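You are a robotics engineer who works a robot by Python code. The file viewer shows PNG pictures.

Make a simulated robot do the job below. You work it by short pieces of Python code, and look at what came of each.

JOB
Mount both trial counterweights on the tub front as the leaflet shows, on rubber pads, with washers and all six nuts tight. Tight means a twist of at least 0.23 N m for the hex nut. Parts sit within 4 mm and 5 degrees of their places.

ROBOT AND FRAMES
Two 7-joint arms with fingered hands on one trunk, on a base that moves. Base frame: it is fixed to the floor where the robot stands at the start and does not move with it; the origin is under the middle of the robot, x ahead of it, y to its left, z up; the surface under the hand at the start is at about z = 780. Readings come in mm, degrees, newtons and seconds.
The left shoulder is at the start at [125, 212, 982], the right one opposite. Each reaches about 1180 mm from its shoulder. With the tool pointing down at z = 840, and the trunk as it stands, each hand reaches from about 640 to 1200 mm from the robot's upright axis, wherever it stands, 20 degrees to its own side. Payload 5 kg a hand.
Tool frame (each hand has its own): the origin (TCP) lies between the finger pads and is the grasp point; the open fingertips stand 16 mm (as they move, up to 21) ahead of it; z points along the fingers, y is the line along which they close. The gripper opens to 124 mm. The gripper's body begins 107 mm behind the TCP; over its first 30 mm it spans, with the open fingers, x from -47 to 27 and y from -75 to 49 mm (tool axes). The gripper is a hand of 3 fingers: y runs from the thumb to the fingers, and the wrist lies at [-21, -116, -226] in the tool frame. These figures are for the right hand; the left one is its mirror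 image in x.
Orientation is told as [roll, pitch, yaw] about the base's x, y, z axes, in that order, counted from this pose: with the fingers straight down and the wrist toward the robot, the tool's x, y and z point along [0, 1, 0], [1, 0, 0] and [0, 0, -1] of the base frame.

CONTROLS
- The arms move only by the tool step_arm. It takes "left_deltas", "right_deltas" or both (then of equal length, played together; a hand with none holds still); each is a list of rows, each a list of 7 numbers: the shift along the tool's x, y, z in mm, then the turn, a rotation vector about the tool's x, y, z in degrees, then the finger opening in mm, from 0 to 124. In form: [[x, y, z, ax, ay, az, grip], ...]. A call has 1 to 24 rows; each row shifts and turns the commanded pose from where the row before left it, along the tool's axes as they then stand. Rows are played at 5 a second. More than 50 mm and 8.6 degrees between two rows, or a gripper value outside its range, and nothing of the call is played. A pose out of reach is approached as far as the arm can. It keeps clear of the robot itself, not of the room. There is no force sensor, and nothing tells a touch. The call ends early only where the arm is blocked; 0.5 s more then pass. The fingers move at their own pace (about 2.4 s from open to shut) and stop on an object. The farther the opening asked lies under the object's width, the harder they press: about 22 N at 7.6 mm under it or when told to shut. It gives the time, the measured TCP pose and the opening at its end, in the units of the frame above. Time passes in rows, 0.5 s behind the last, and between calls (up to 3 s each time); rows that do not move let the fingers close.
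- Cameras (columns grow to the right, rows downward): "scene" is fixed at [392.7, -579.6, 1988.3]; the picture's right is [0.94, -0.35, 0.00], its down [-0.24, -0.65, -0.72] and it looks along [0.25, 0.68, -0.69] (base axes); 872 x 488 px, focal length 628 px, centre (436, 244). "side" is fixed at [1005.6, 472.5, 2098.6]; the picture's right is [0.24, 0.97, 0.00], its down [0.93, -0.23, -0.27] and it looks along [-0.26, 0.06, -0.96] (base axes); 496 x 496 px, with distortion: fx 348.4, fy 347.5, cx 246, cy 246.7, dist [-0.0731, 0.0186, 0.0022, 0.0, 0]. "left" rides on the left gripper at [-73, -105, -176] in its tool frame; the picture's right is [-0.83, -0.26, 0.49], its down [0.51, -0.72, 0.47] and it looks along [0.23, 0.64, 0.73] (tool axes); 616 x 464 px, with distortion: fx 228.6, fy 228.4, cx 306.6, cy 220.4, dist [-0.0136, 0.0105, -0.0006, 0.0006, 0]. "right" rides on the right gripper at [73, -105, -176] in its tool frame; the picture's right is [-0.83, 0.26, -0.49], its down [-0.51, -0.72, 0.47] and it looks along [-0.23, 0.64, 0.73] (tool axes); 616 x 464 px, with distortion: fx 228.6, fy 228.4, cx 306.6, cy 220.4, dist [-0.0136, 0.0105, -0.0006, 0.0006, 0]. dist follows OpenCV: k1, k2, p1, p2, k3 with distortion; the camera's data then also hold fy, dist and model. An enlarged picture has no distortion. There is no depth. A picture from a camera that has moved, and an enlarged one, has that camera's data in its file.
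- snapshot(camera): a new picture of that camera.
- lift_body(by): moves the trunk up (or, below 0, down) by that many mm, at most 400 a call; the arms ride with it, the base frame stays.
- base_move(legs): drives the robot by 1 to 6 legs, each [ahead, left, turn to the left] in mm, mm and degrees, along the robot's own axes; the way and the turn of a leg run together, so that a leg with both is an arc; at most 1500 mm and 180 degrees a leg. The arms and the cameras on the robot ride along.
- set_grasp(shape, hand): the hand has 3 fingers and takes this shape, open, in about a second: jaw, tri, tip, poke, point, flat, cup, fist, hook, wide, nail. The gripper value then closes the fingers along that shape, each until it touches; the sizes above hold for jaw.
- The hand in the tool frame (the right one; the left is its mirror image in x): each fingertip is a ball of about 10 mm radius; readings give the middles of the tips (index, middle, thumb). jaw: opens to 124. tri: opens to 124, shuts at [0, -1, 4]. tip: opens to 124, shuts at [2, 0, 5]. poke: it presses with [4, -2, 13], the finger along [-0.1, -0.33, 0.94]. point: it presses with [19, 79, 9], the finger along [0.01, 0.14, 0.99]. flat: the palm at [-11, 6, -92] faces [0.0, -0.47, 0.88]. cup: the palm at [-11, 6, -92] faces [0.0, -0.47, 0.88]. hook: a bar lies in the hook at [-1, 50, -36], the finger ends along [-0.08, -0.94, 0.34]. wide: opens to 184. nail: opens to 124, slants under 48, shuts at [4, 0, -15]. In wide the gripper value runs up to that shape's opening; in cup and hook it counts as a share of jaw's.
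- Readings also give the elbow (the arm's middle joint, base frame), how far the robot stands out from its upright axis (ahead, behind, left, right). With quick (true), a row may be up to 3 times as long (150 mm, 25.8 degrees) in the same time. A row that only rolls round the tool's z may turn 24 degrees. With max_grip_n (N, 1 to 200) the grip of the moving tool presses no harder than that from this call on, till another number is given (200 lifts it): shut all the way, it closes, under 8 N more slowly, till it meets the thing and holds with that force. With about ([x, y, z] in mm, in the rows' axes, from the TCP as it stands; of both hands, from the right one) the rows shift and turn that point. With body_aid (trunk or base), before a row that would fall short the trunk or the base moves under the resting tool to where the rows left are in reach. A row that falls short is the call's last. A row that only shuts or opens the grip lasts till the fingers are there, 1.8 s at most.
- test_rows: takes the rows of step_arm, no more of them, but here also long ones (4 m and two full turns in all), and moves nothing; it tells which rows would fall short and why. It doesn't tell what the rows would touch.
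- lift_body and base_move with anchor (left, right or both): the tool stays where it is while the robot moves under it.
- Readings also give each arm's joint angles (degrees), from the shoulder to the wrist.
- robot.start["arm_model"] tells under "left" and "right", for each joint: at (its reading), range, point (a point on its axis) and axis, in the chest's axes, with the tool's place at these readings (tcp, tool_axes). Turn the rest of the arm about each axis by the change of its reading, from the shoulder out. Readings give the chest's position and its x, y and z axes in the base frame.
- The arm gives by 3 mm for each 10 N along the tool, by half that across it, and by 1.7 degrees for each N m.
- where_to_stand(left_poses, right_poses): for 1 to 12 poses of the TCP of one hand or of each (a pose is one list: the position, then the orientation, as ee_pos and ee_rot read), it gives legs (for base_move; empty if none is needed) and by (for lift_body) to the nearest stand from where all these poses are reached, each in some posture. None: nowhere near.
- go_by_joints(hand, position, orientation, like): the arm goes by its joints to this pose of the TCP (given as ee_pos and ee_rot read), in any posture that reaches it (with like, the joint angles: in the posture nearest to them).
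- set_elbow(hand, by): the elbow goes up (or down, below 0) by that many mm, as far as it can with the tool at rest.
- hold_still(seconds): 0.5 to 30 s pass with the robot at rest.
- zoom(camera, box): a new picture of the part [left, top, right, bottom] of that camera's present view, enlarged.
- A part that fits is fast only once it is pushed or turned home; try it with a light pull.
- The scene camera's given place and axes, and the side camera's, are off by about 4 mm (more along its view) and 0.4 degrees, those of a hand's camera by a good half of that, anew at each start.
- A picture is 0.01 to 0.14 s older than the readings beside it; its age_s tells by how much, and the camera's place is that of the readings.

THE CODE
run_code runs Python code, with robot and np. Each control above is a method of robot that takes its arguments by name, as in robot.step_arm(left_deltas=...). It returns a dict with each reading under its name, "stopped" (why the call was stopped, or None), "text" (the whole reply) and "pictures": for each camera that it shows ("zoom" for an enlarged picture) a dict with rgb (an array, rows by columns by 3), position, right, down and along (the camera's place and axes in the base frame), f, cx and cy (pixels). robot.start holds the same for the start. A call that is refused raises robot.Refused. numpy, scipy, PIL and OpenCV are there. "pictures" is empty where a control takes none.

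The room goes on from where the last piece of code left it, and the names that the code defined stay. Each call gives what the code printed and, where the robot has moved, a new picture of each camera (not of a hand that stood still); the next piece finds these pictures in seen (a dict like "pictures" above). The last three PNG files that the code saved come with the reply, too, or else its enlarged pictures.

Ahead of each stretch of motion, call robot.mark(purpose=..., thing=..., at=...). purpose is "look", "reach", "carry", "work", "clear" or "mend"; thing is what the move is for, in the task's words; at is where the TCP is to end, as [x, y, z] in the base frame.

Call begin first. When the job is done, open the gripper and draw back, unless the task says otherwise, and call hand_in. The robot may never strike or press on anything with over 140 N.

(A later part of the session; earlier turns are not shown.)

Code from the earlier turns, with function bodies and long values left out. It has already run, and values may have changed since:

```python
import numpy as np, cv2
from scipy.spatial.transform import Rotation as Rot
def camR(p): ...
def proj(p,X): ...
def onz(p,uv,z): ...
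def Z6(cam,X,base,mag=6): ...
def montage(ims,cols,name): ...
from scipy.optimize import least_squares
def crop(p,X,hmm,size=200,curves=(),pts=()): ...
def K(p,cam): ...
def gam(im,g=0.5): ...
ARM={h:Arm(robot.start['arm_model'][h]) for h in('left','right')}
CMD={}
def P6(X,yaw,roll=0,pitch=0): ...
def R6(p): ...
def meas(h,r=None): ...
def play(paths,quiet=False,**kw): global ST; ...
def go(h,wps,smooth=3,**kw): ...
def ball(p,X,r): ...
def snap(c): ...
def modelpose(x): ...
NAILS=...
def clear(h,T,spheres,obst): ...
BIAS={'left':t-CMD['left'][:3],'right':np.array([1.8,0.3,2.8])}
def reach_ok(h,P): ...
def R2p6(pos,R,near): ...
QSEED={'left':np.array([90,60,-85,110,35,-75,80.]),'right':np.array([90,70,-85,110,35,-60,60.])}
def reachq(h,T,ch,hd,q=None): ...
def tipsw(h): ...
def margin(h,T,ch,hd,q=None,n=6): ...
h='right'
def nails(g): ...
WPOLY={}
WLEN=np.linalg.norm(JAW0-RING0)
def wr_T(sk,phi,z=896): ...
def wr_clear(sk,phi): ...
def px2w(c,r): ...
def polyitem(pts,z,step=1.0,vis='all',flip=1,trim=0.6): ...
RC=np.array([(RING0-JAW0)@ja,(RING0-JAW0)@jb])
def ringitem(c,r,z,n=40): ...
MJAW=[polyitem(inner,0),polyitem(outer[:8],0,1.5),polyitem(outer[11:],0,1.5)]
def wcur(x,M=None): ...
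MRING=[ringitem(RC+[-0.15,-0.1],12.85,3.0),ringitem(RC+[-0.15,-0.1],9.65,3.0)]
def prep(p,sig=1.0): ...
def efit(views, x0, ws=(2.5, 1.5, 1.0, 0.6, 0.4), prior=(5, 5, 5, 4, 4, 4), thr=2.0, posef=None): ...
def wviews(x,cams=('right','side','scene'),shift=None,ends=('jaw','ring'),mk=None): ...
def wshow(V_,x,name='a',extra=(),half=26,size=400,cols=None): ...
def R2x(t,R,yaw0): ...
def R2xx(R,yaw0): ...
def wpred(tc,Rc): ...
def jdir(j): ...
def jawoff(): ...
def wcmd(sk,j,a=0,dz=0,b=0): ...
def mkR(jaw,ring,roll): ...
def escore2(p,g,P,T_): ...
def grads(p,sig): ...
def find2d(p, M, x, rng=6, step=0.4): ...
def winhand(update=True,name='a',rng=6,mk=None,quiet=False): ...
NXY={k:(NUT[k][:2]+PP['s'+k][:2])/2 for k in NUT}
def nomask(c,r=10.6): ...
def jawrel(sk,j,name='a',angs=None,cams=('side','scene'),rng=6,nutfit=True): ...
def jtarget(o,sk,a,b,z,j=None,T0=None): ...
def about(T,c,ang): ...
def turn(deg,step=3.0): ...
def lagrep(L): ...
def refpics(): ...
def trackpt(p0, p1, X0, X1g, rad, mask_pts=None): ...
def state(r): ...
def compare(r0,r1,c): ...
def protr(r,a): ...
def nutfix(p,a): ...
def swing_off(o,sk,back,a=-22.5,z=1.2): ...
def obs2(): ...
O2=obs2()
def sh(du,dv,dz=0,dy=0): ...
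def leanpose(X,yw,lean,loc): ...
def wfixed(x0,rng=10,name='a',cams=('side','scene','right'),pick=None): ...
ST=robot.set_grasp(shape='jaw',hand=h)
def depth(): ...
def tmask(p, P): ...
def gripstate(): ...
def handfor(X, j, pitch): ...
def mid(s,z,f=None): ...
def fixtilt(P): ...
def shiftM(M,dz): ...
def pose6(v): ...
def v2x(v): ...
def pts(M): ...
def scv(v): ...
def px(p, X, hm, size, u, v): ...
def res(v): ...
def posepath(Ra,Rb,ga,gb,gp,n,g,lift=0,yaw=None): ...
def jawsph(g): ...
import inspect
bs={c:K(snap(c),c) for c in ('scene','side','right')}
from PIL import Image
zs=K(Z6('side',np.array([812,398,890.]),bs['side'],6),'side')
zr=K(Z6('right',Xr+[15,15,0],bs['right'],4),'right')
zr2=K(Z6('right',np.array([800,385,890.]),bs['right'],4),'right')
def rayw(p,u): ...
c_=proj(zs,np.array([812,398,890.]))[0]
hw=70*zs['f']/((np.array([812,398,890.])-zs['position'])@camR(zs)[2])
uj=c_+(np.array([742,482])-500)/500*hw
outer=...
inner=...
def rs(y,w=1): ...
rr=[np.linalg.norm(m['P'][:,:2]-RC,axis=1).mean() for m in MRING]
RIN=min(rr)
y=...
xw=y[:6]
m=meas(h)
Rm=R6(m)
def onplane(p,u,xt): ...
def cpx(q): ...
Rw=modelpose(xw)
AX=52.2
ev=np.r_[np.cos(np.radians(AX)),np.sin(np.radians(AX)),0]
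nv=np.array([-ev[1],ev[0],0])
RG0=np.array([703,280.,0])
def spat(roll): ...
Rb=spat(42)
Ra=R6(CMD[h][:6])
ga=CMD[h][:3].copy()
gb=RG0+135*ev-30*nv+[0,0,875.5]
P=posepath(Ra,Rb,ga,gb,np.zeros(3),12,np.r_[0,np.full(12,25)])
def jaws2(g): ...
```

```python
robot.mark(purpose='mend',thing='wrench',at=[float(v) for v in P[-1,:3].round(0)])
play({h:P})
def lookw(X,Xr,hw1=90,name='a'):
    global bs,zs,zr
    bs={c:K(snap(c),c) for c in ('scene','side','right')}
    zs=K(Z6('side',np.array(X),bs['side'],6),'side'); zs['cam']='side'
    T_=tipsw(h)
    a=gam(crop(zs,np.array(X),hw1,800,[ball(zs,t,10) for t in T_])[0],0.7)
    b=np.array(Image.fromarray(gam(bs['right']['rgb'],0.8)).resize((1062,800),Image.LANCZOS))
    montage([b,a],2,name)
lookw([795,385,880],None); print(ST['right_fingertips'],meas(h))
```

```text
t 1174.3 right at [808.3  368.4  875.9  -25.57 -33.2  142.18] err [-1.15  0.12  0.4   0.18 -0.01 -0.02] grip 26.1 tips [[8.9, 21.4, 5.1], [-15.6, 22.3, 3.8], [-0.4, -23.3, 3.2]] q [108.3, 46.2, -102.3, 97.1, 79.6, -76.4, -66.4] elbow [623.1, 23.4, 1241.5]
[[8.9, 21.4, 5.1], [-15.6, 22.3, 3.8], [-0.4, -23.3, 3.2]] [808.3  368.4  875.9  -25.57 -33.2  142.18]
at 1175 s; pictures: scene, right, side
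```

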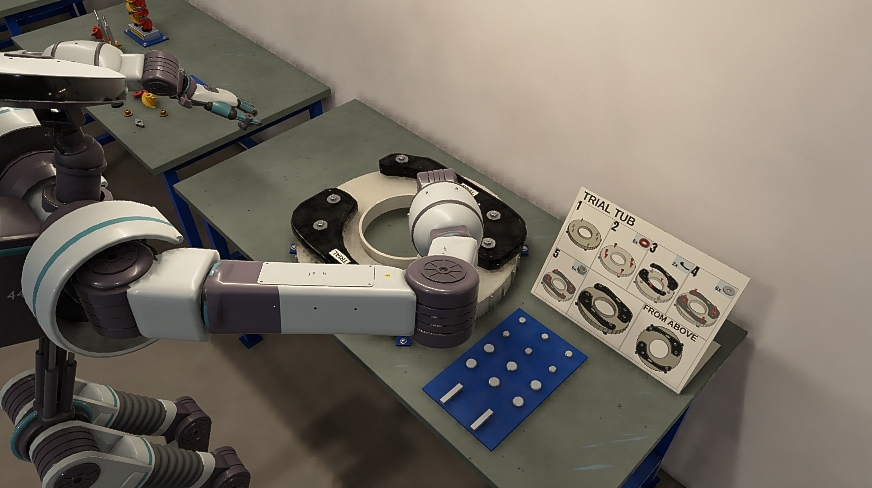

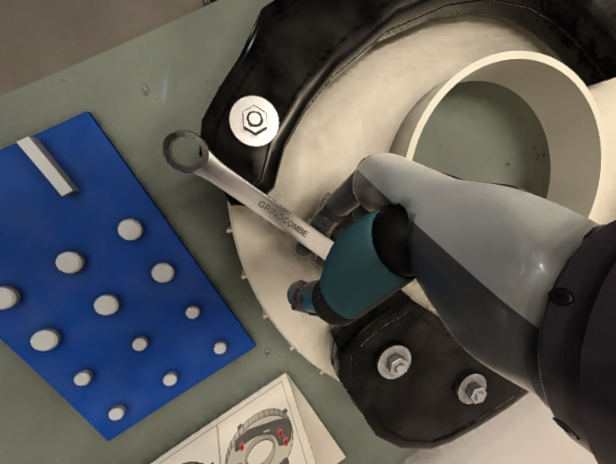

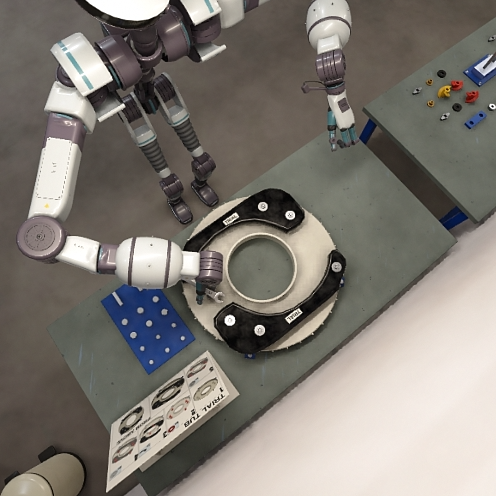

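View /tmp/a.png

```text
The path /tmp/a.png does not exist. Please provide a valid path.
```

```python
import os; print(os.getcwd())
zr=K(robot.zoom(camera='right',box=[150,110,350,260])['pictures']['zoom'],'right'); zr['cam']='right'
Image.fromarray(gam(zr['rgb'],0.7)).resize((1232,924),Image.LANCZOS).save('b.png')
Image.fromarray(gam(crop(zs,np.array([805,400,880.]),70,1000,[ball(zs,t,10) for t in tipsw(h)])[0],0.7)).save('c.png')
print(zr['rgb'].shape)
```

```text
/workdir/runs/start0
(462, 616, 3)
at 1175 s; pictures: b.png, c.png
```

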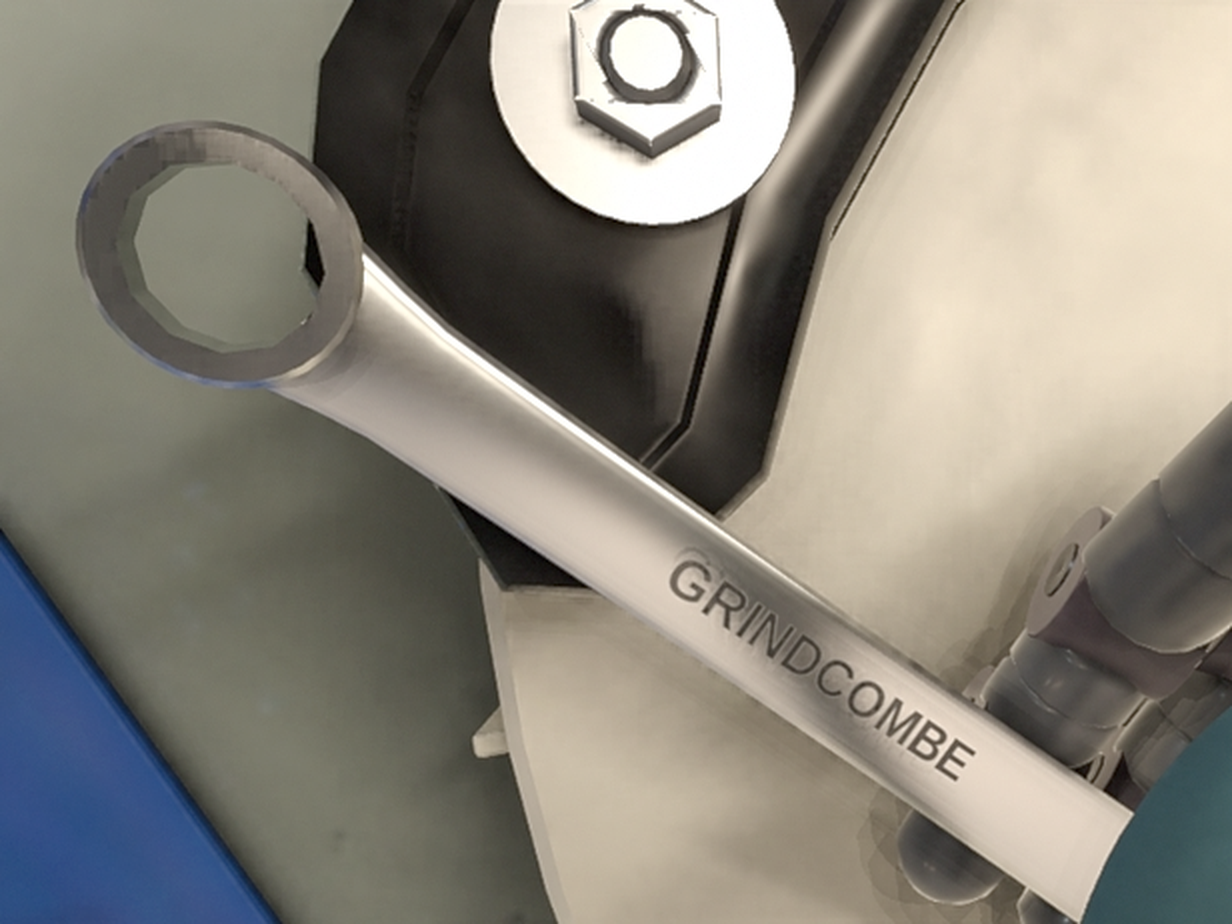

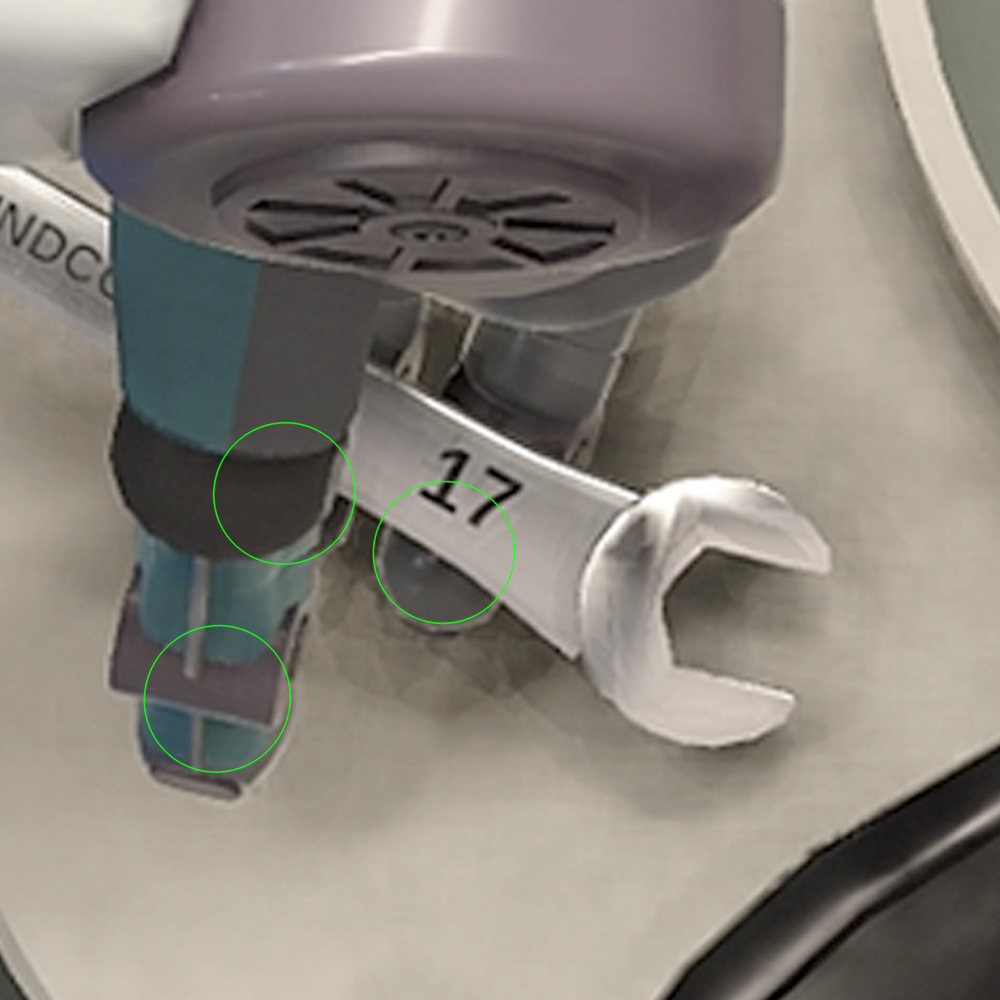

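```python
def cropuv(p,X,hm,size,q):
    c_=proj(p,np.array(X,float))[0]; hw=hm*p['f']/((np.array(X,float)-p['position'])@camR(p)[2]); return c_+(np.array(q)-size/2)/(size/2)*hw
def fit2(zs,uj,zr,cr,zj,zring,name='a'):
    Xj=onz(zs,uj,zj)[0]; Xr=onz(zr,cr,zring)[0]; d=Xj-Xr
    a=np.degrees(np.arctan2(d[1],d[0])); pit=np.degrees(np.arctan2(-d[2],np.hypot(d[0],d[1])))
    n_=np.r_[-np.sin(np.radians(a)),np.cos(np.radians(a)),0]
    xx=R2x(Xj,Rot.from_rotvec(np.radians(pit)*n_).as_matrix()@modelpose(np.r_[Xj,0,0,a+14.2]),a+14.2)
    def rs(y):
        R=modelpose(y); return np.r_[np.cross(y[:3]+R@np.r_[RC,3]-zr['position'],rayw(zr,cr)),np.cross(y[:3]-zs['position'],rayw(zs,uj)),(y-xx)/[9,9,3,3,3,9]]
    x1=least_squares(rs,xx).x
    x,fr,info=efit([(zs,MJAW,0.3,None),(zr,MRING,0.2,None)],x1,ws=(2.0,1.5,1,0.7,0.5),prior=(3,3,3,4,4,2))
    R=modelpose(x); e=R@np.r_[RC,0]/WLEN; side=np.cross(R[:,2],e)
    print('fit %.2f'%fr,x.round(1),'ring',(x[:3]+R@np.r_[RC,3]).round(1),'roll %.1f pitch %.1f'%(np.degrees(np.arcsin(side[2])),np.degrees(np.arcsin(e[2]))))
    if name: montage([gam(crop(zs,x[:3],45,700,wcur(x))[0],0.7),gam(crop(zr,x[:3]+R@np.r_[RC*0.95,0],35,700,wcur(x))[0],0.7)],2,name)
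    return x
uj=cropuv(zs,[805,400,880.],70,1000,(735,620)); cr=np.array([220,254])/2
for zj,zg in ((860,900),(865,905),(862,903)): xw=fit2(zs,uj,zr,cr,zj,zg)
print(tipsw(h))
for q in ((645,467),(682,424),(405,250),(415,95),(505,588),(765,470)): print(q,onz(zr,np.array(q)/2,887)[0].round(1),onz(zr,np.array(q)/2,877)[0].round(1))
```

```text
fit 0.85 [825.7 426.3 863.1  -8.6  10.1  62.3] ring [704.  289.5 908.8] roll -1.8 pitch 13.1
fit 0.85 [825.7 426.3 863.3  -8.6   9.9  62.3] ring [704.  289.5 908.8] roll -1.7 pitch 13.0
fit 0.84 [825.7 426.3 863.2  -8.6  10.   62.3] ring [704.  289.5 908.8] roll -1.7 pitch 13.1
[[792.98 369.07 857.79]
 [806.77 389.38 858.22]
 [823.92 356.76 889.08]]
(645, 467) [729.6 329.4 887. ] [729.4 329.1 877. ]
(682, 424) [724.6 334.8 887. ] [724.2 334.8 877. ]
(405, 250) [700.7 304.2 887. ] [699.  302.6 877. ]
(415, 95) [682.7 308.1 887. ] [680.  306.7 877. ]
(505, 588) [743.1 310.  887. ] [743.7 308.7 877. ]
(765, 470) [731.5 344.6 887. ] [731.4 345.2 877. ]
at 1175 s; pictures: a.png
```

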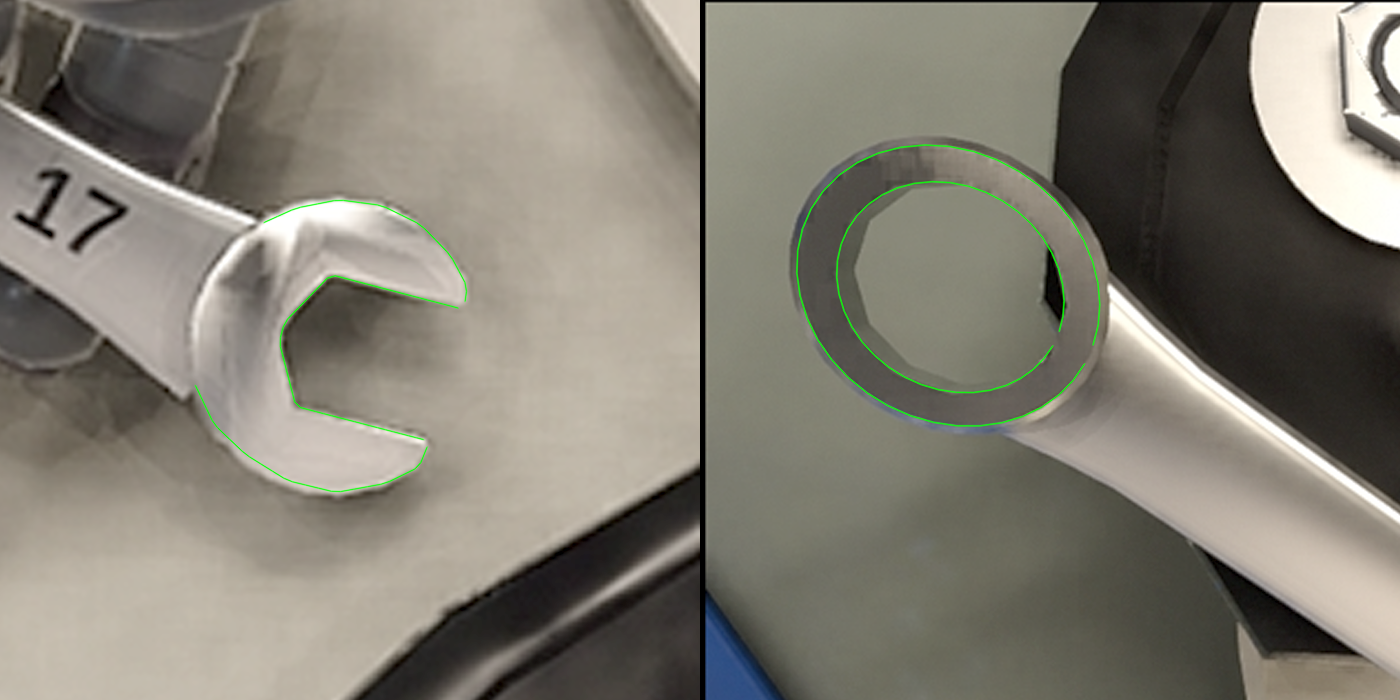

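```python
AX=48.3; ev=np.r_[np.cos(np.radians(AX)),np.sin(np.radians(AX)),0]; nv=np.array([-ev[1],ev[0],0]); RG0=np.array([704,289.5,0])
print([( round((t-RG0)@ev,1),round((t-RG0)@nv,1)) for t in tipsw(h)])
gp=np.array([-3.5,22,4.5]); Ra=R6(CMD[h][:6]); ga=CMD[h][:3]+Ra@gp
gb=ga-24*ev+[0,0,-4.0]+3*nv
P=posepath(Ra,spat(40),ga,gb,gp,8,25)
for q in P[::4]: print(q.round(1),clear(h,q[:6],jaws2(25),O2))
robot.mark(purpose='mend',thing='wrench',at=[float(v) for v in P[-1,:3].round(0)])
play({h:P})
lookw([795,385,880],None)
zr=K(robot.zoom(camera='right',box=[150,110,350,260])['pictures']['zoom'],'right'); zr['cam']='right'
Image.fromarray(gam(zr['rgb'],0.7)).resize((1232,924),Image.LANCZOS).save('b.png')
Image.fromarray(gam(crop(zs,np.array([805,400,880.]),70,1000,[ball(zs,t,10) for t in tipsw(h)])[0],0.7)).save('c.png')
```

```text
[(np.float64(118.6), np.float64(-13.5)), (np.float64(142.9), np.float64(-10.3)), (np.float64(130.0), np.float64(-44.8))]
[809.4 368.3 875.5 -25.7 -33.2 142.2  25. ] (np.float64(4.0), 'tub', (8, 41.5, -9))
[800.2 359.8 873.3 -26.2 -31.5 140.2  25. ] (np.float64(2.4), 'tub', (8, 41.5, -9))
[790.9 351.4 871.  -26.6 -29.9 138.3  25. ] (np.float64(0.8), 'tub', (8, 41.5, -9))
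t 1176.5 right at [790.7  350.2  871.4  -26.51 -29.82 138.24] err [-0.24 -1.2   0.38  0.1   0.05 -0.06] grip 26.0 tips [[8.9, 21.4, 5.1], [-15.6, 22.3, 3.8], [-0.4, -23.3, 3.2]] q [108.0, 48.7, -102.4, 99.6, 80.8, -75.8, -62.8] elbow [614.5, 2.7, 1241.7]
at 1177 s; pictures: scene, right, side, b.png, c.png
```

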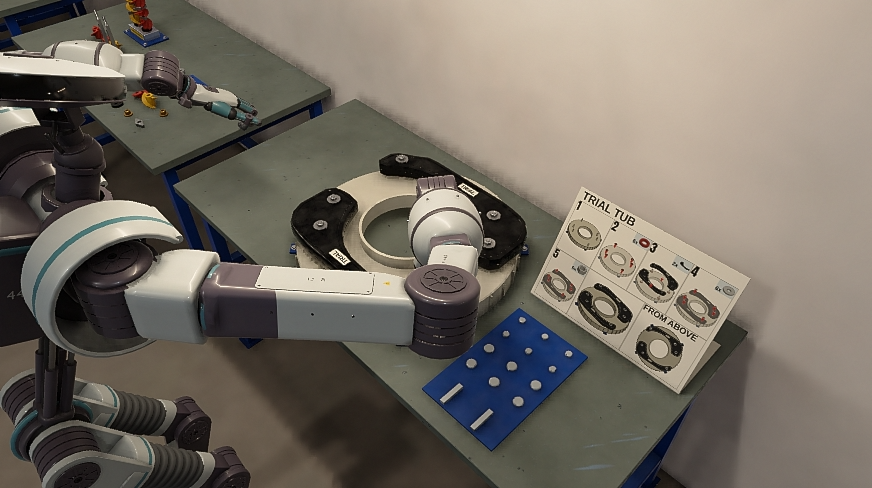

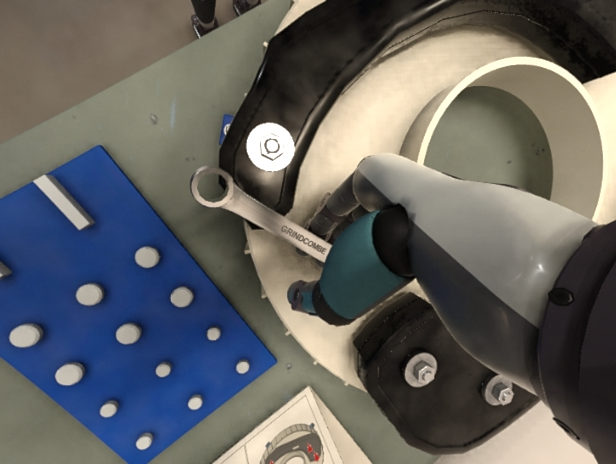

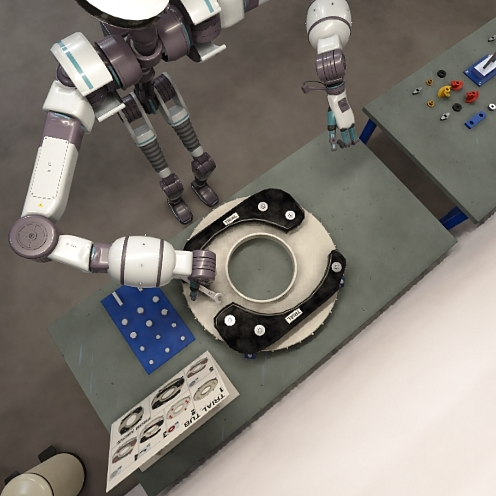

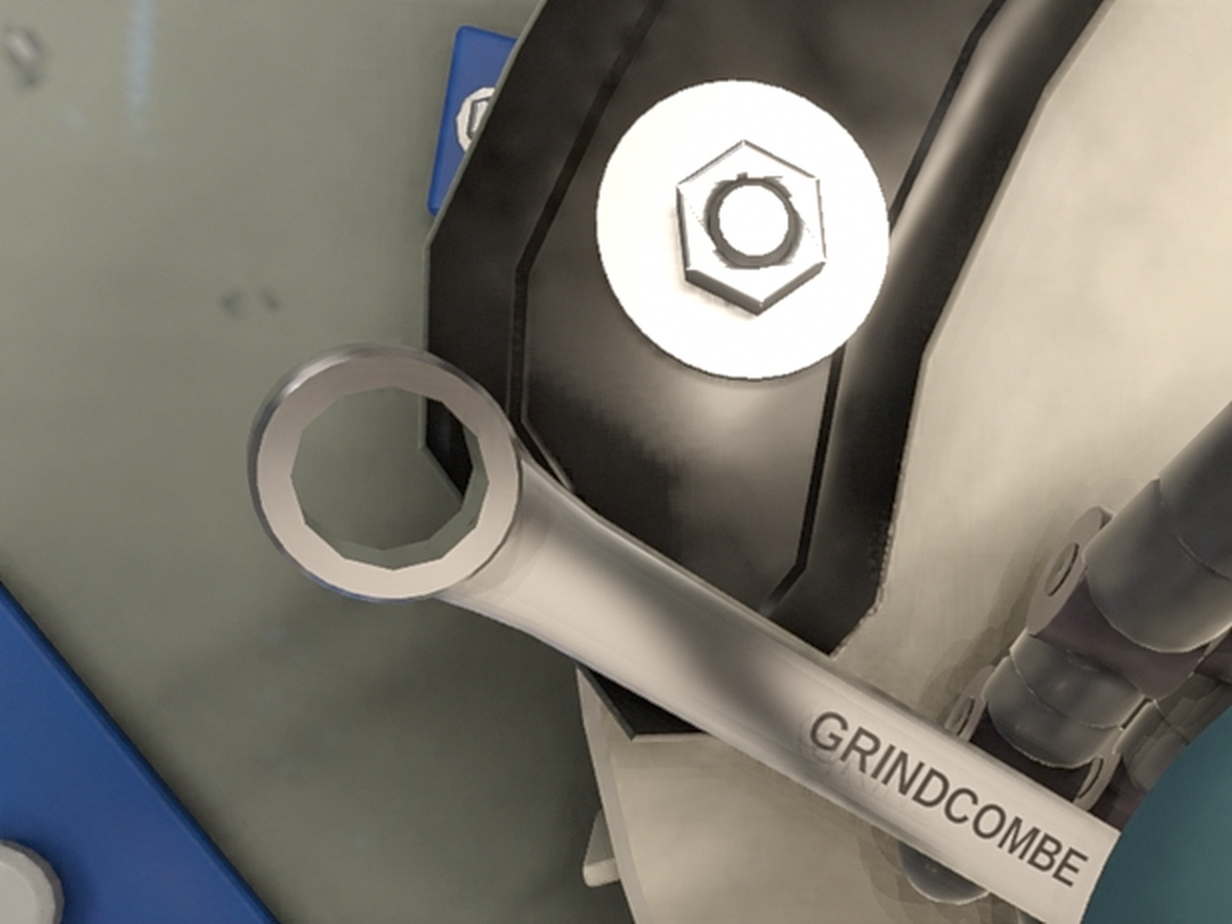

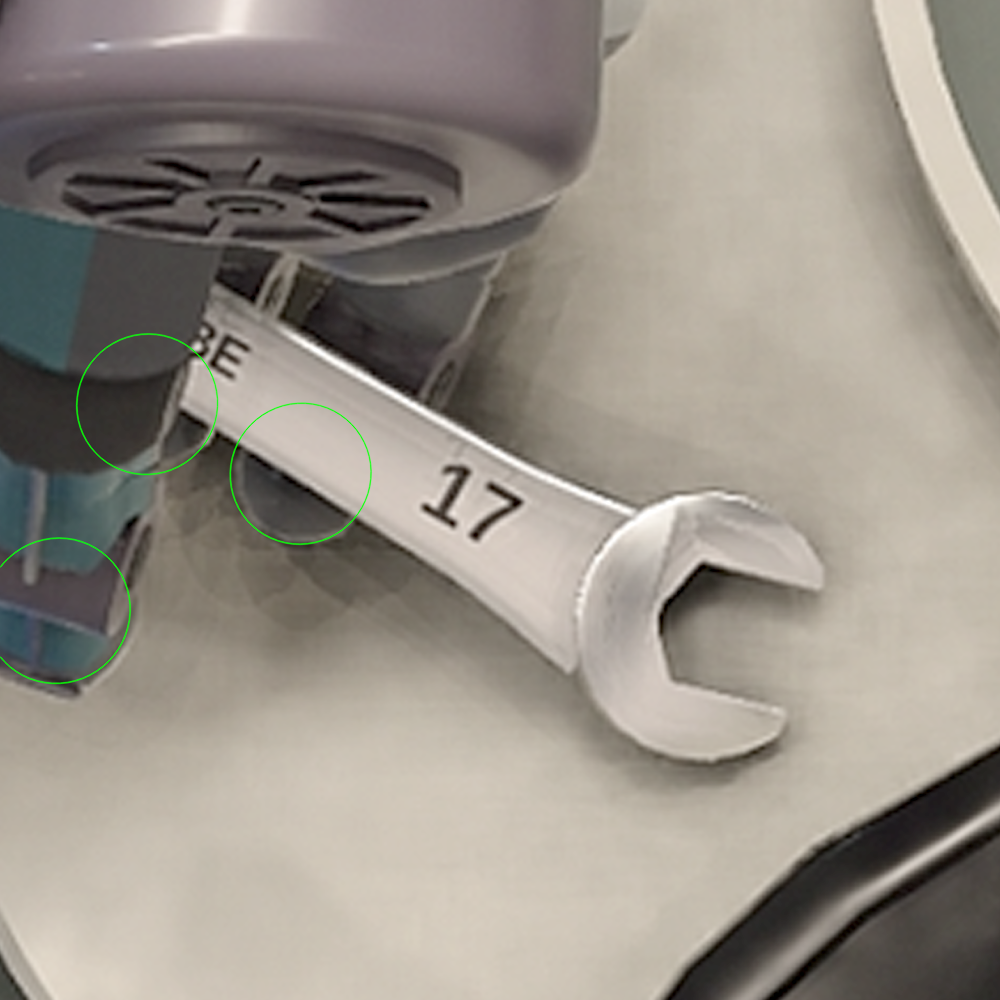

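```python
uj=cropuv(zs,[805,400,880.],70,1000,(730,635)); cr=np.array([388,478])/2
for zj,zg in ((850,912),(848,914)): xw=fit2(zs,uj,zr,cr,zj,zg)
R=modelpose(xw); print('jaw tips bottom',[(xw[:3]+R@[13,y,-6.6]).round(1) for y in(-9,9)])
print(tipsw(h)); print({k:v for k,v in ST.items() if 'chest' in k or 'base' in k})
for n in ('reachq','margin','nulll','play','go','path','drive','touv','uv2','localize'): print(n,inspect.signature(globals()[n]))
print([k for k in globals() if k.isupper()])
```

```text
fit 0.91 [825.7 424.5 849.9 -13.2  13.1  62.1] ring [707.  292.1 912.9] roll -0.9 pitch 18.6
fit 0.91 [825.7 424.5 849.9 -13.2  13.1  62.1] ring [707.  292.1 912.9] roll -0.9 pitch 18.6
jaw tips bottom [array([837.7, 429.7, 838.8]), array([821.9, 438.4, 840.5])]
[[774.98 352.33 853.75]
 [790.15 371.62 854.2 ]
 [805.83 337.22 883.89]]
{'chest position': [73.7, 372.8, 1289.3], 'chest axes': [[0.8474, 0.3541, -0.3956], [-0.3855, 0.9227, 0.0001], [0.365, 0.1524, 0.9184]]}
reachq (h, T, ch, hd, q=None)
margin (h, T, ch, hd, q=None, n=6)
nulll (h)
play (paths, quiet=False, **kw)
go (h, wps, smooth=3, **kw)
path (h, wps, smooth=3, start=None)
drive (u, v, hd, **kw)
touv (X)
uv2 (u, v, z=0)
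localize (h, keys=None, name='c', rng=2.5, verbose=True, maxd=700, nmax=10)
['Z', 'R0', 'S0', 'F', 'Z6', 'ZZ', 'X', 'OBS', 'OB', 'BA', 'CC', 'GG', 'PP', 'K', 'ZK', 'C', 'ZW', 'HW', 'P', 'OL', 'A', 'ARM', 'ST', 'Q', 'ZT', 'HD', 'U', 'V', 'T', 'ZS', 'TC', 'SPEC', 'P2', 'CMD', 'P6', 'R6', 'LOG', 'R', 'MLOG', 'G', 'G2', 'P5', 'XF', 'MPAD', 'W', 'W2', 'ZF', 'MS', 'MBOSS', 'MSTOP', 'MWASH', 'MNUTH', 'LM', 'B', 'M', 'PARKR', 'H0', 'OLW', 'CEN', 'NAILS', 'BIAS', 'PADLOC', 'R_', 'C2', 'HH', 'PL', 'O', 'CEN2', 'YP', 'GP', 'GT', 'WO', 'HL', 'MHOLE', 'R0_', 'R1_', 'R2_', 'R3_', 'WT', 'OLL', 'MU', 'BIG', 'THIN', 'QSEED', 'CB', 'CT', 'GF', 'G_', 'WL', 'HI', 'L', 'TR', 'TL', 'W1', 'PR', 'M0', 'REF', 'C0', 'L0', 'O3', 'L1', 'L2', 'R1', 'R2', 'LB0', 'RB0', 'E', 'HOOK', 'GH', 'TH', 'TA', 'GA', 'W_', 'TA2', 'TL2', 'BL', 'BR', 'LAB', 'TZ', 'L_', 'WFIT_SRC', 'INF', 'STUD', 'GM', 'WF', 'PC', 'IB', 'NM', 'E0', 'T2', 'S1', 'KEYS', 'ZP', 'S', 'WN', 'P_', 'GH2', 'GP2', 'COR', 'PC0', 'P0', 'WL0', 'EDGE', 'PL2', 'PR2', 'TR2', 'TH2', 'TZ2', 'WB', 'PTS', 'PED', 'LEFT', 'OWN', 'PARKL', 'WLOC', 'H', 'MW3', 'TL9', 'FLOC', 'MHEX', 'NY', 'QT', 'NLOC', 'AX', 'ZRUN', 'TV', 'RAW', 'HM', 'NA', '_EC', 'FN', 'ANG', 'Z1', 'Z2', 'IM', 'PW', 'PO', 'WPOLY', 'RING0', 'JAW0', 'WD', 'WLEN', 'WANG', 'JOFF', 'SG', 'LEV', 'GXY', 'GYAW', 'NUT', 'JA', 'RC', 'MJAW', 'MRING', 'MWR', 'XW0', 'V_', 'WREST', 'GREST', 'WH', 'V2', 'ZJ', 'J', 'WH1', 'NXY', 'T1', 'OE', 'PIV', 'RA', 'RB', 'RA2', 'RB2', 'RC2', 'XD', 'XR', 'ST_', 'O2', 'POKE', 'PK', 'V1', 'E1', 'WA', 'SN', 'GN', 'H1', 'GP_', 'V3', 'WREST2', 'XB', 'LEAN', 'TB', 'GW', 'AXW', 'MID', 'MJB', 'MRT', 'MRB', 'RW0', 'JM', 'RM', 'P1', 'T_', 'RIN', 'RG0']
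at 1177 s; pictures: a.png
```

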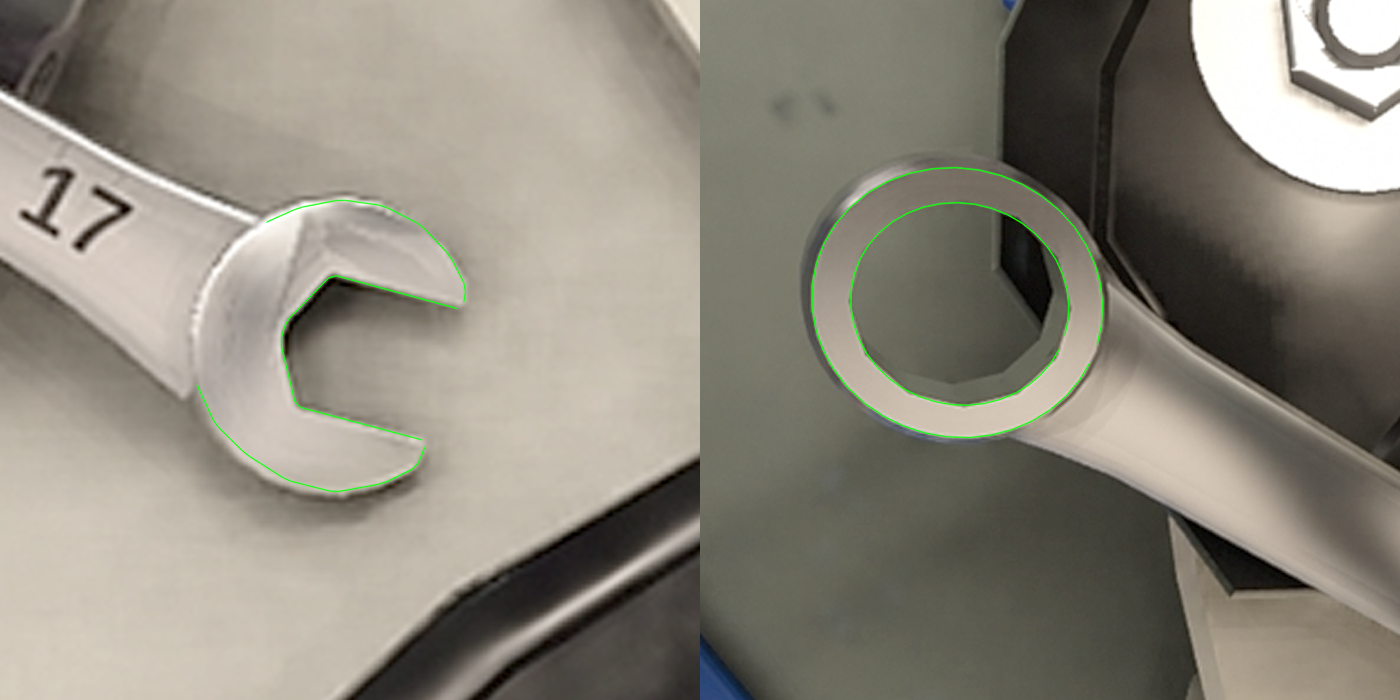

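```python
import dis
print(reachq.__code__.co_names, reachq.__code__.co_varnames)
ch0=(np.array(ST['chest position']),np.array(ST['chest axes']).T)
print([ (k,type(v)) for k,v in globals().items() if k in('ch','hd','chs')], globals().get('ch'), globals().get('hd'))
print(ARM['right'].rng, QSEED)
```

```text
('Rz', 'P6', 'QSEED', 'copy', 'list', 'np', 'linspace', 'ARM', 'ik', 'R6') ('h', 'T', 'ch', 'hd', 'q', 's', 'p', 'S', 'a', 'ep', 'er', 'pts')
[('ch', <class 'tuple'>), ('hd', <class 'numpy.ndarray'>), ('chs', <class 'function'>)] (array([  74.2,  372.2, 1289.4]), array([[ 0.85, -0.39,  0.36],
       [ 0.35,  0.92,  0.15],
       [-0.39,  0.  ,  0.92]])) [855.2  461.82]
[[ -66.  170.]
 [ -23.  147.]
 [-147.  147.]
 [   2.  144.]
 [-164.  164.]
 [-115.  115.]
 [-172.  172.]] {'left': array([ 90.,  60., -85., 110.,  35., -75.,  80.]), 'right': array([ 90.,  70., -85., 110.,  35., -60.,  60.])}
at 1177 s; pictures: none, as the robot has not moved
```

```python
HDG=22.8; chest=ch0
def wT(k,phi,side,lev=95,z=889):
    X=np.r_[NXY[k]+lev*jdir(phi)[:2],z]; return P6(X,phi+90*side)   # side +1: jaw at tool +x
phis=np.arange(-270,121,15)
print('psi ',*['%4d'%(p+90) for p in phis]); print('phi ',*['%4d'%p for p in phis])
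for k in 'ABCDEF':
    print(k,'  ',*['%4d'%max(-99,margin('right',wT(k,p,1),chest,HDG)[0]) for p in phis])
Xrest=np.r_[np.array([670.1,172.8])+95*jdir(-66.3)[:2],790]
for ps in (-170,-156,-145,-135,-128,176,190,204): print('rest',ps,margin('right',P6(Xrest,ps),chest,HDG))
```

```text
psi  -180 -165 -150 -135 -120 -105  -90  -75  -60  -45  -30  -15    0   15   30   45   60   75   90  105  120  135  150  165  180  195  210
phi  -270 -255 -240 -225 -210 -195 -180 -165 -150 -135 -120 -105  -90  -75  -60  -45  -30  -15    0   15   30   45   60   75   90  105  120
A     -99  -99  -99  -99  -99  -99  -99  -88  -79  -34    5   18   22   21   30   43   53   58   57   55   50   45   39   35   29   25   24
B     -99  -99  -99  -99  -99  -99  -83  -72  -29    4   15   24   22   24   34   47   53   51   47   43   37   31   25   19   15   12   10
C     -99  -99  -99  -99  -99  -64  -77  -27   10   18   20   23   31   37   37   35   25    0  -27  -61  -99  -99  -99  -99  -99  -99  -99
D     -99  -99  -54  -29  -10   12   17   21   21   21   24   34   46   58   50   39   25    0  -24  -50  -69  -85  -99  -90  -86  -99  -56
E     -99  -63  -51  -84  -35  -36    7   16   22   20   23   33   46   58   64   57   47   36   23    4  -14  -23  -33  -26  -24   -4    6
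F     -99  -99  -99  -99  -99  -94  -81  -36    5   15   14   15   21   29   40   52   60   61   58   52   49   41   33   27   24   23   23
rest -170 (-162, array([  70.86,   61.94,  -62.04,   63.36,   86.5 , -110.93,  160.93]))
rest -156 (-93, array([  59.11,   62.05,  -47.9 ,   79.15,   78.66, -113.69,  171.85]))
rest -145 (-85, array([  57.61,   63.8 ,  -47.88,   85.06,   73.93, -112.07,  165.86]))
rest -135 (-47, array([  54.61,   63.81,  -45.75,   93.89,   68.04, -114.41,  171.  ]))
rest -128 (-36, array([  56.55,   64.88,  -49.57,   97.1 ,   66.08, -113.81,  169.52]))
rest 176 (23, array([  92.76,   69.78,  -95.92,   88.37,  109.28,  -91.63, -138.43]))
rest 190 (21, array([  98.  ,   68.06, -102.7 ,   90.1 ,  104.84,  -94.01, -147.51]))
rest 204 (16, array([ 101.99,   66.76, -108.08,   92.72,   99.42,  -95.54, -156.29]))
at 1177 s; pictures: none, as the robot has not moved
```

```python
def pinchpose(x,s,ztop,xoff=3.0,yoff=0.0):
    R=modelpose(x); e=R@np.r_[RC/WLEN,0]; side=np.cross([0,0,1.],e); side/=np.linalg.norm(side); n=np.cross(e,side)
    Rh=np.c_[e,np.cross(-n,e),-n]; X=x[:3]+R@np.r_[RC*(1-s/WLEN),-0.4]
    T=R2p6(X-Rh@[xoff,yoff,ztop],Rh,CMD[h][5]); T[:3]-=BIAS[h]; return T
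XW=xw.copy(); R=modelpose(XW); RG0=(XW[:3]+R@np.r_[RC,0])*[1,1,0]; ev=XW[:3]*[1,1,0]-RG0; ev/=np.linalg.norm(ev); nv=np.array([-ev[1],ev[0],0]); AX=np.degrees(np.arctan2(ev[1],ev[0]))
print(AX,[(round((t-RG0)@ev,1),round((t-RG0)@nv,1)) for t in tipsw(h)])
Ra=R6(CMD[h][:6]); g0=CMD[h][:3]+Ra@gp; lat0=(tipsw(h)[:2].mean(0)-RG0)@nv
TP=pinchpose(XW,90,-10); TH_=pinchpose(XW,90,25)
wps=[]
for lat,dz,ds,roll,g in ((lat0,0,0,40,25),(lat0+6,0,-1,40,25),(lat0+13,0,-2,39.5,25),(13,0.3,-3,37,25),(19,1.5,-4,31,25),(23,4,-5,24,32),(27,9,-5,16,39)):
    Rr=spat(roll); c=g0+(lat-lat0)*nv+ds*ev+[0,0,dz]; wps.append(np.r_[R2p6(c-Rr@(gp+[0,(g-25)/2,0]),Rr,138),g])
wps=np.array(wps); Pb=posepath(R6(wps[-1,:6]),R6(TH_),wps[-1,:3],TH_[:3],np.zeros(3),6,np.r_[39,46,53,60,66,66,66])
P=np.vstack([wps,Pb[1:]]); P[0]=CMD[h]
def wdist(X,x=None):
    x=XW if x is None else x; R=modelpose(x); q=R.T@(X-x[:3]); e=RC/WLEN; s=q[:2]@e; l=q[0]*e[1]-q[1]*e[0]
    return np.linalg.norm([max(0,-s,s-WLEN),max(0,abs(l)-7),max(0,abs(q[2]+3.3)-2.9)])
for q in P:
    Q_=q[:6].copy(); Q_[:3]+=meas(h)[:3]-CMD[h][:3]
    print(q.round(1),clear(h,Q_,jaws2(q[6]),O2)[:2],clear(h,Q_,jaws2(q[6]),{'w':wdist}))
reach_ok(h,P); print(TP.round(1),clear(h,TP,nails(28),O2))
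```

```text
48.123611165486814 [(np.float64(91.2), np.float64(-10.4)), (np.float64(115.7), np.float64(-8.9)), (np.float64(100.5), np.float64(-43.5))]
[790.9 351.4 871.  -26.6 -29.9 138.3  25. ] (np.float64(1.2), 'tub') (np.float64(0.9), 'w', (-16, np.float64(22.5), 5))
[785.8 354.6 871.  -26.7 -29.8 138.1  25. ] (np.float64(1.2), 'tub') (np.float64(1.0), 'w', (-16, np.float64(22.5), 5))
[780.  358.5 870.9 -26.4 -29.4 138.1  25. ] (np.float64(1.4), 'tub') (np.float64(1.4), 'w', (-16, np.float64(22.5), 5))
[772.7 363.7 870.6 -24.7 -27.5 138.1  25. ] (np.float64(2.8), 'tub') (np.float64(3.0), 'w', (-16, np.float64(22.5), 5))
[768.8 365.8 870.1 -20.7 -23.1 138.1  25. ] (np.float64(5.2), 'tub') (np.float64(2.5), 'w', (0, np.float64(-23.5), 3))
[768.8 364.4 871.9 -16.  -17.9 138.1  32. ] (np.float64(7.8), 'tub') (np.float64(7.5), 'w', (0, np.float64(-27.0), 3))
[769.7 363.7 874.8 -10.7 -11.9 138.1  39. ] (np.float64(12.8), 'tub') (np.float64(10.7), 'w', (-16, np.float64(29.5), 5))
[769.9 363.5 877.9 -11.1  -9.2 138.1  46. ] (np.float64(15.4), 'tub') (np.float64(13.9), 'w', (-16, np.float64(33.0), 5))
[770.1 363.3 883.  -11.6  -4.9 138.1  53. ] (np.float64(20.4), 'tub') (np.float64(17.5), 'w', (-16, np.float64(36.5), 5))
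[770.4 363.1 889.  -12.3   0.2 138.1  60. ] (np.float64(23.9), 'near') (np.float64(21.5), 'w', (-16, np.float64(40.0), 5))
[770.6 362.9 895.  -13.    5.4 138.1  66. ] (np.float64(25.0), 'near') (np.float64(25.6), 'w', (8, np.float64(43.0), 5))
[770.9 362.7 900.  -13.5   9.7 138.1  66. ] (np.float64(26.2), 'near') (np.float64(27.8), 'w', (8, np.float64(43.0), 5))
[771.  362.6 903.2 -13.9  12.4 138.1  66. ] (np.float64(27.8), 'near') (np.float64(29.8), 'w', (8, np.float64(43.0), 5))
[763.5 354.3 870.  -13.9  12.4 138.1] (np.float64(18.9), 'near', (3, np.float64(25.0), -14))
at 1177 s; pictures: scene, side
```

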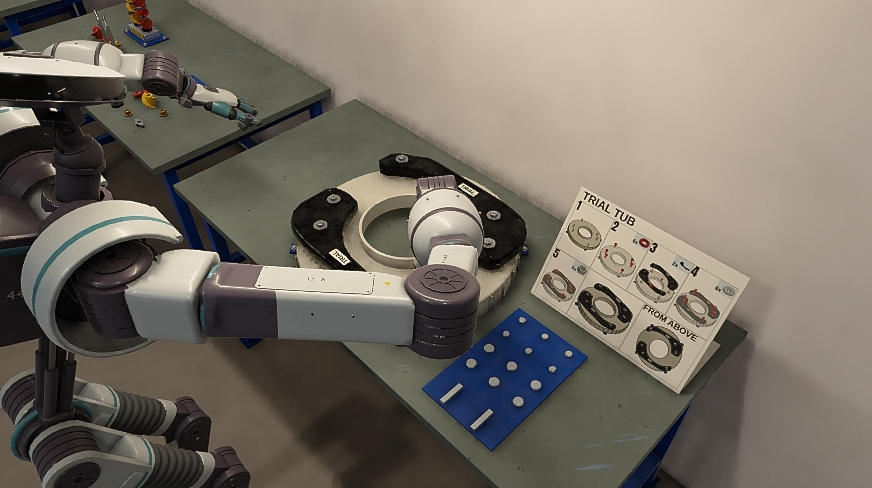

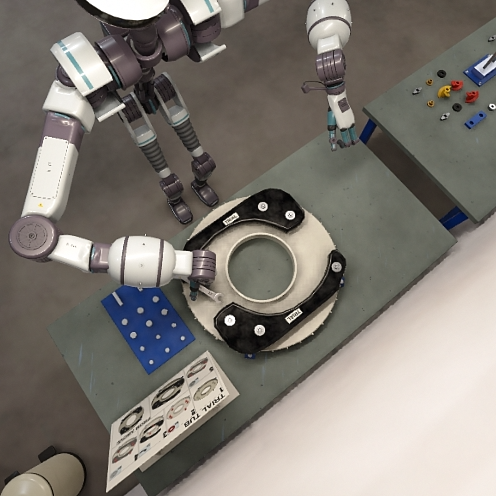

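```python
wps=[]
for lat,dz,ds,roll,g in ((lat0,0,0,40,25),(lat0+6,0,-1,40,25),(lat0+13,0,-2,39.5,25),(13,0.5,-3,37,25),(20,2.5,-4,31,31),(25,5,-5,24,38),(30,10,-5,16,45)):
    Rr=spat(roll); c=g0+(lat-lat0)*nv+ds*ev+[0,0,dz]; wps.append(np.r_[R2p6(c-Rr@(gp+[0,(g-25)/2,0]),Rr,138),g])
wps=np.array(wps); Pb=posepath(R6(wps[-1,:6]),R6(TH_),wps[-1,:3],TH_[:3],np.zeros(3),6,np.r_[45,53,61,69,77,85,85])
P=np.vstack([wps,Pb[1:]]); P[0]=CMD[h]
print([clear(h,q[:6],jaws2(q[6]),{'w':wdist})[0] for q in P])
robot.mark(purpose='mend',thing='wrench',at=[float(v) for v in P[-1,:3].round(0)])
play({h:P})
lookw([795,385,880],None)
```

```text
[np.float64(0.8), np.float64(1.0), np.float64(1.5), np.float64(3.2), np.float64(6.9), np.float64(10.3), np.float64(14.1), np.float64(17.9), np.float64(22.2), np.float64(26.6), np.float64(31.6), np.float64(37.3), np.float64(38.9)]
t 1179.4 right at [771.4  362.1  905.2  -13.75  12.38 138.  ] err [ 0.4  -0.47  2.01  0.1  -0.04 -0.12] grip 81.1 tips [[8.6, 50.7, 5.1], [-16.6, 51.0, 5.0], [0.0, -52.2, 4.0]] q [102.8, 44.7, -93.2, 73.4, 123.9, -92.4, -83.2] elbow [622.5, 34.4, 1207.0]
at 1179 s; pictures: scene, right, side
```

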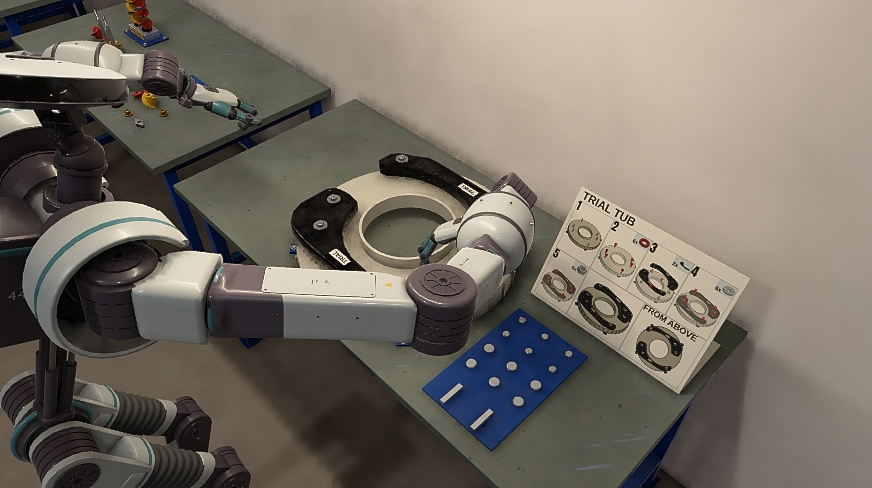

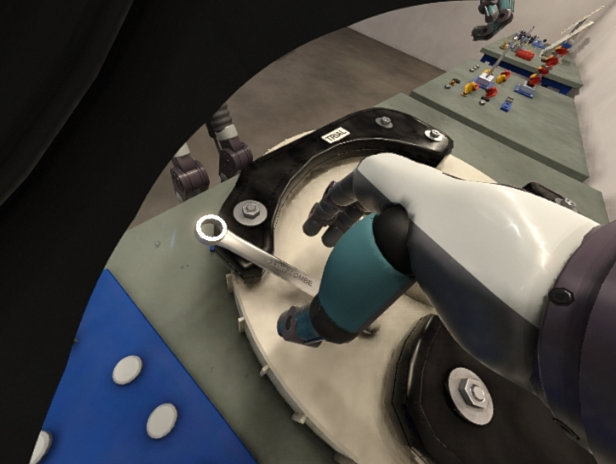

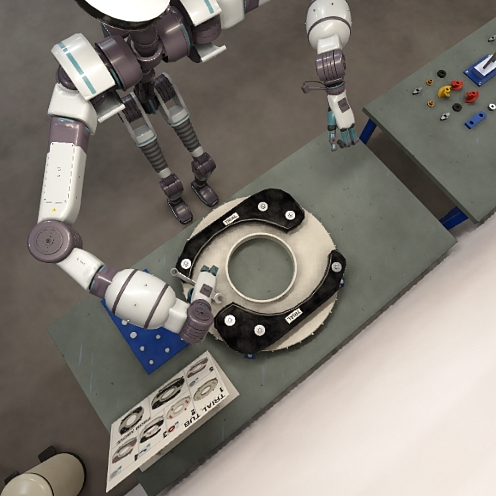

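```python
robot.mark(purpose='reach',thing='wrench',at=[float(v) for v in TP[:3].round(0)])
r=robot.set_grasp(shape='nail',hand='right'); ST.update({k:v for k,v in r.items() if k not in('pictures','text')}); CMD[h][6]=124
T1=pinchpose(XW,90,8)
go(h,[np.r_[T1,28]],max_grip_n=200)
print(ST['right_grip_width'],ST['right_fingertips'])
```

```text
Traceback (most recent call last):
  File "code386", line 4, in <module>
    go(h,[np.r_[T1,28]],max_grip_n=200)
    ~~^^^^^^^^^^^^^^^^^^^^^^^^^^^^^^^^^
IndexError: invalid index to scalar variable.
at 1180 s; pictures: scene, right, side
```

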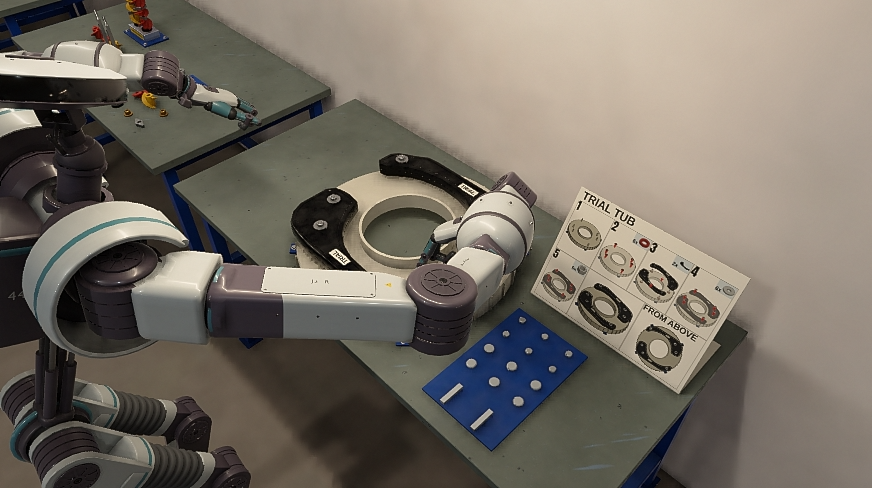

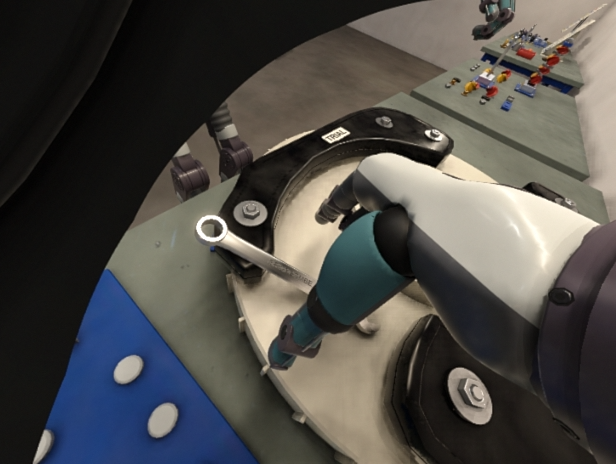

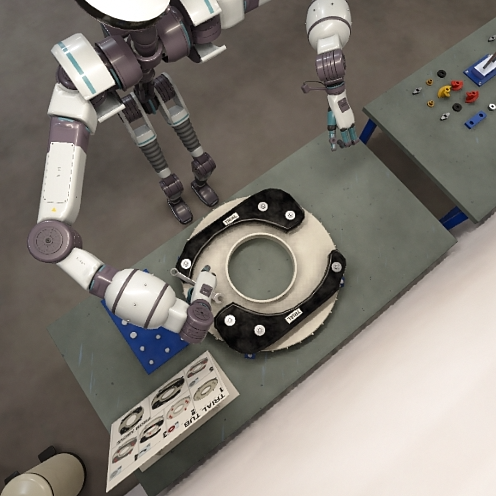

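```python
def seg(Ta,Tb,n,g,gp=(0,0,0),lift=0):
    gp=np.array(gp,float); Ra,Rb=R6(Ta[:6]),R6(Tb[:6])
    return posepath(Ra,Rb,Ta[:3]+Ra@gp,Tb[:3]+Rb@gp,gp,n,g,lift=lift,yaw=Ta[5])
print(CMD[h])
P=seg(CMD[h],T1,9,np.r_[124,np.full(9,28)]); play({h:P},max_grip_n=200)
print(ST['right_grip_width'],ST['right_fingertips'])
bs={c:K(snap(c),c) for c in ('scene','side','right')}
zr=K(robot.zoom(camera='right',box=[180,180,420,360])['pictures']['zoom'],'right'); zr['cam']='right'
Image.fromarray(gam(zr['rgb'],0.7)).resize((1232,924),Image.LANCZOS).save('b.png')
```

```text
[771.   362.57 903.19 -13.85  12.42 138.12 124.  ]
t 1182.6 right at [766.8  359.2  886.2  -13.81  12.31 137.98] err [-0.58  0.67 -0.87  0.04 -0.11 -0.14] grip 31.4 tips [[4.2, 24.2, -14.2], [-13.4, -3.9, -57.2], [3.1, -28.3, -17.6]] q [101.5, 44.9, -93.1, 73.5, 123.0, -91.6, -83.8] elbow [624.8, 31.4, 1200.8]
31.4 [[4.2, 24.2, -14.2], [-13.4, -3.9, -57.2], [3.1, -28.3, -17.6]]
at 1183 s; pictures: scene, right, side, b.png
```

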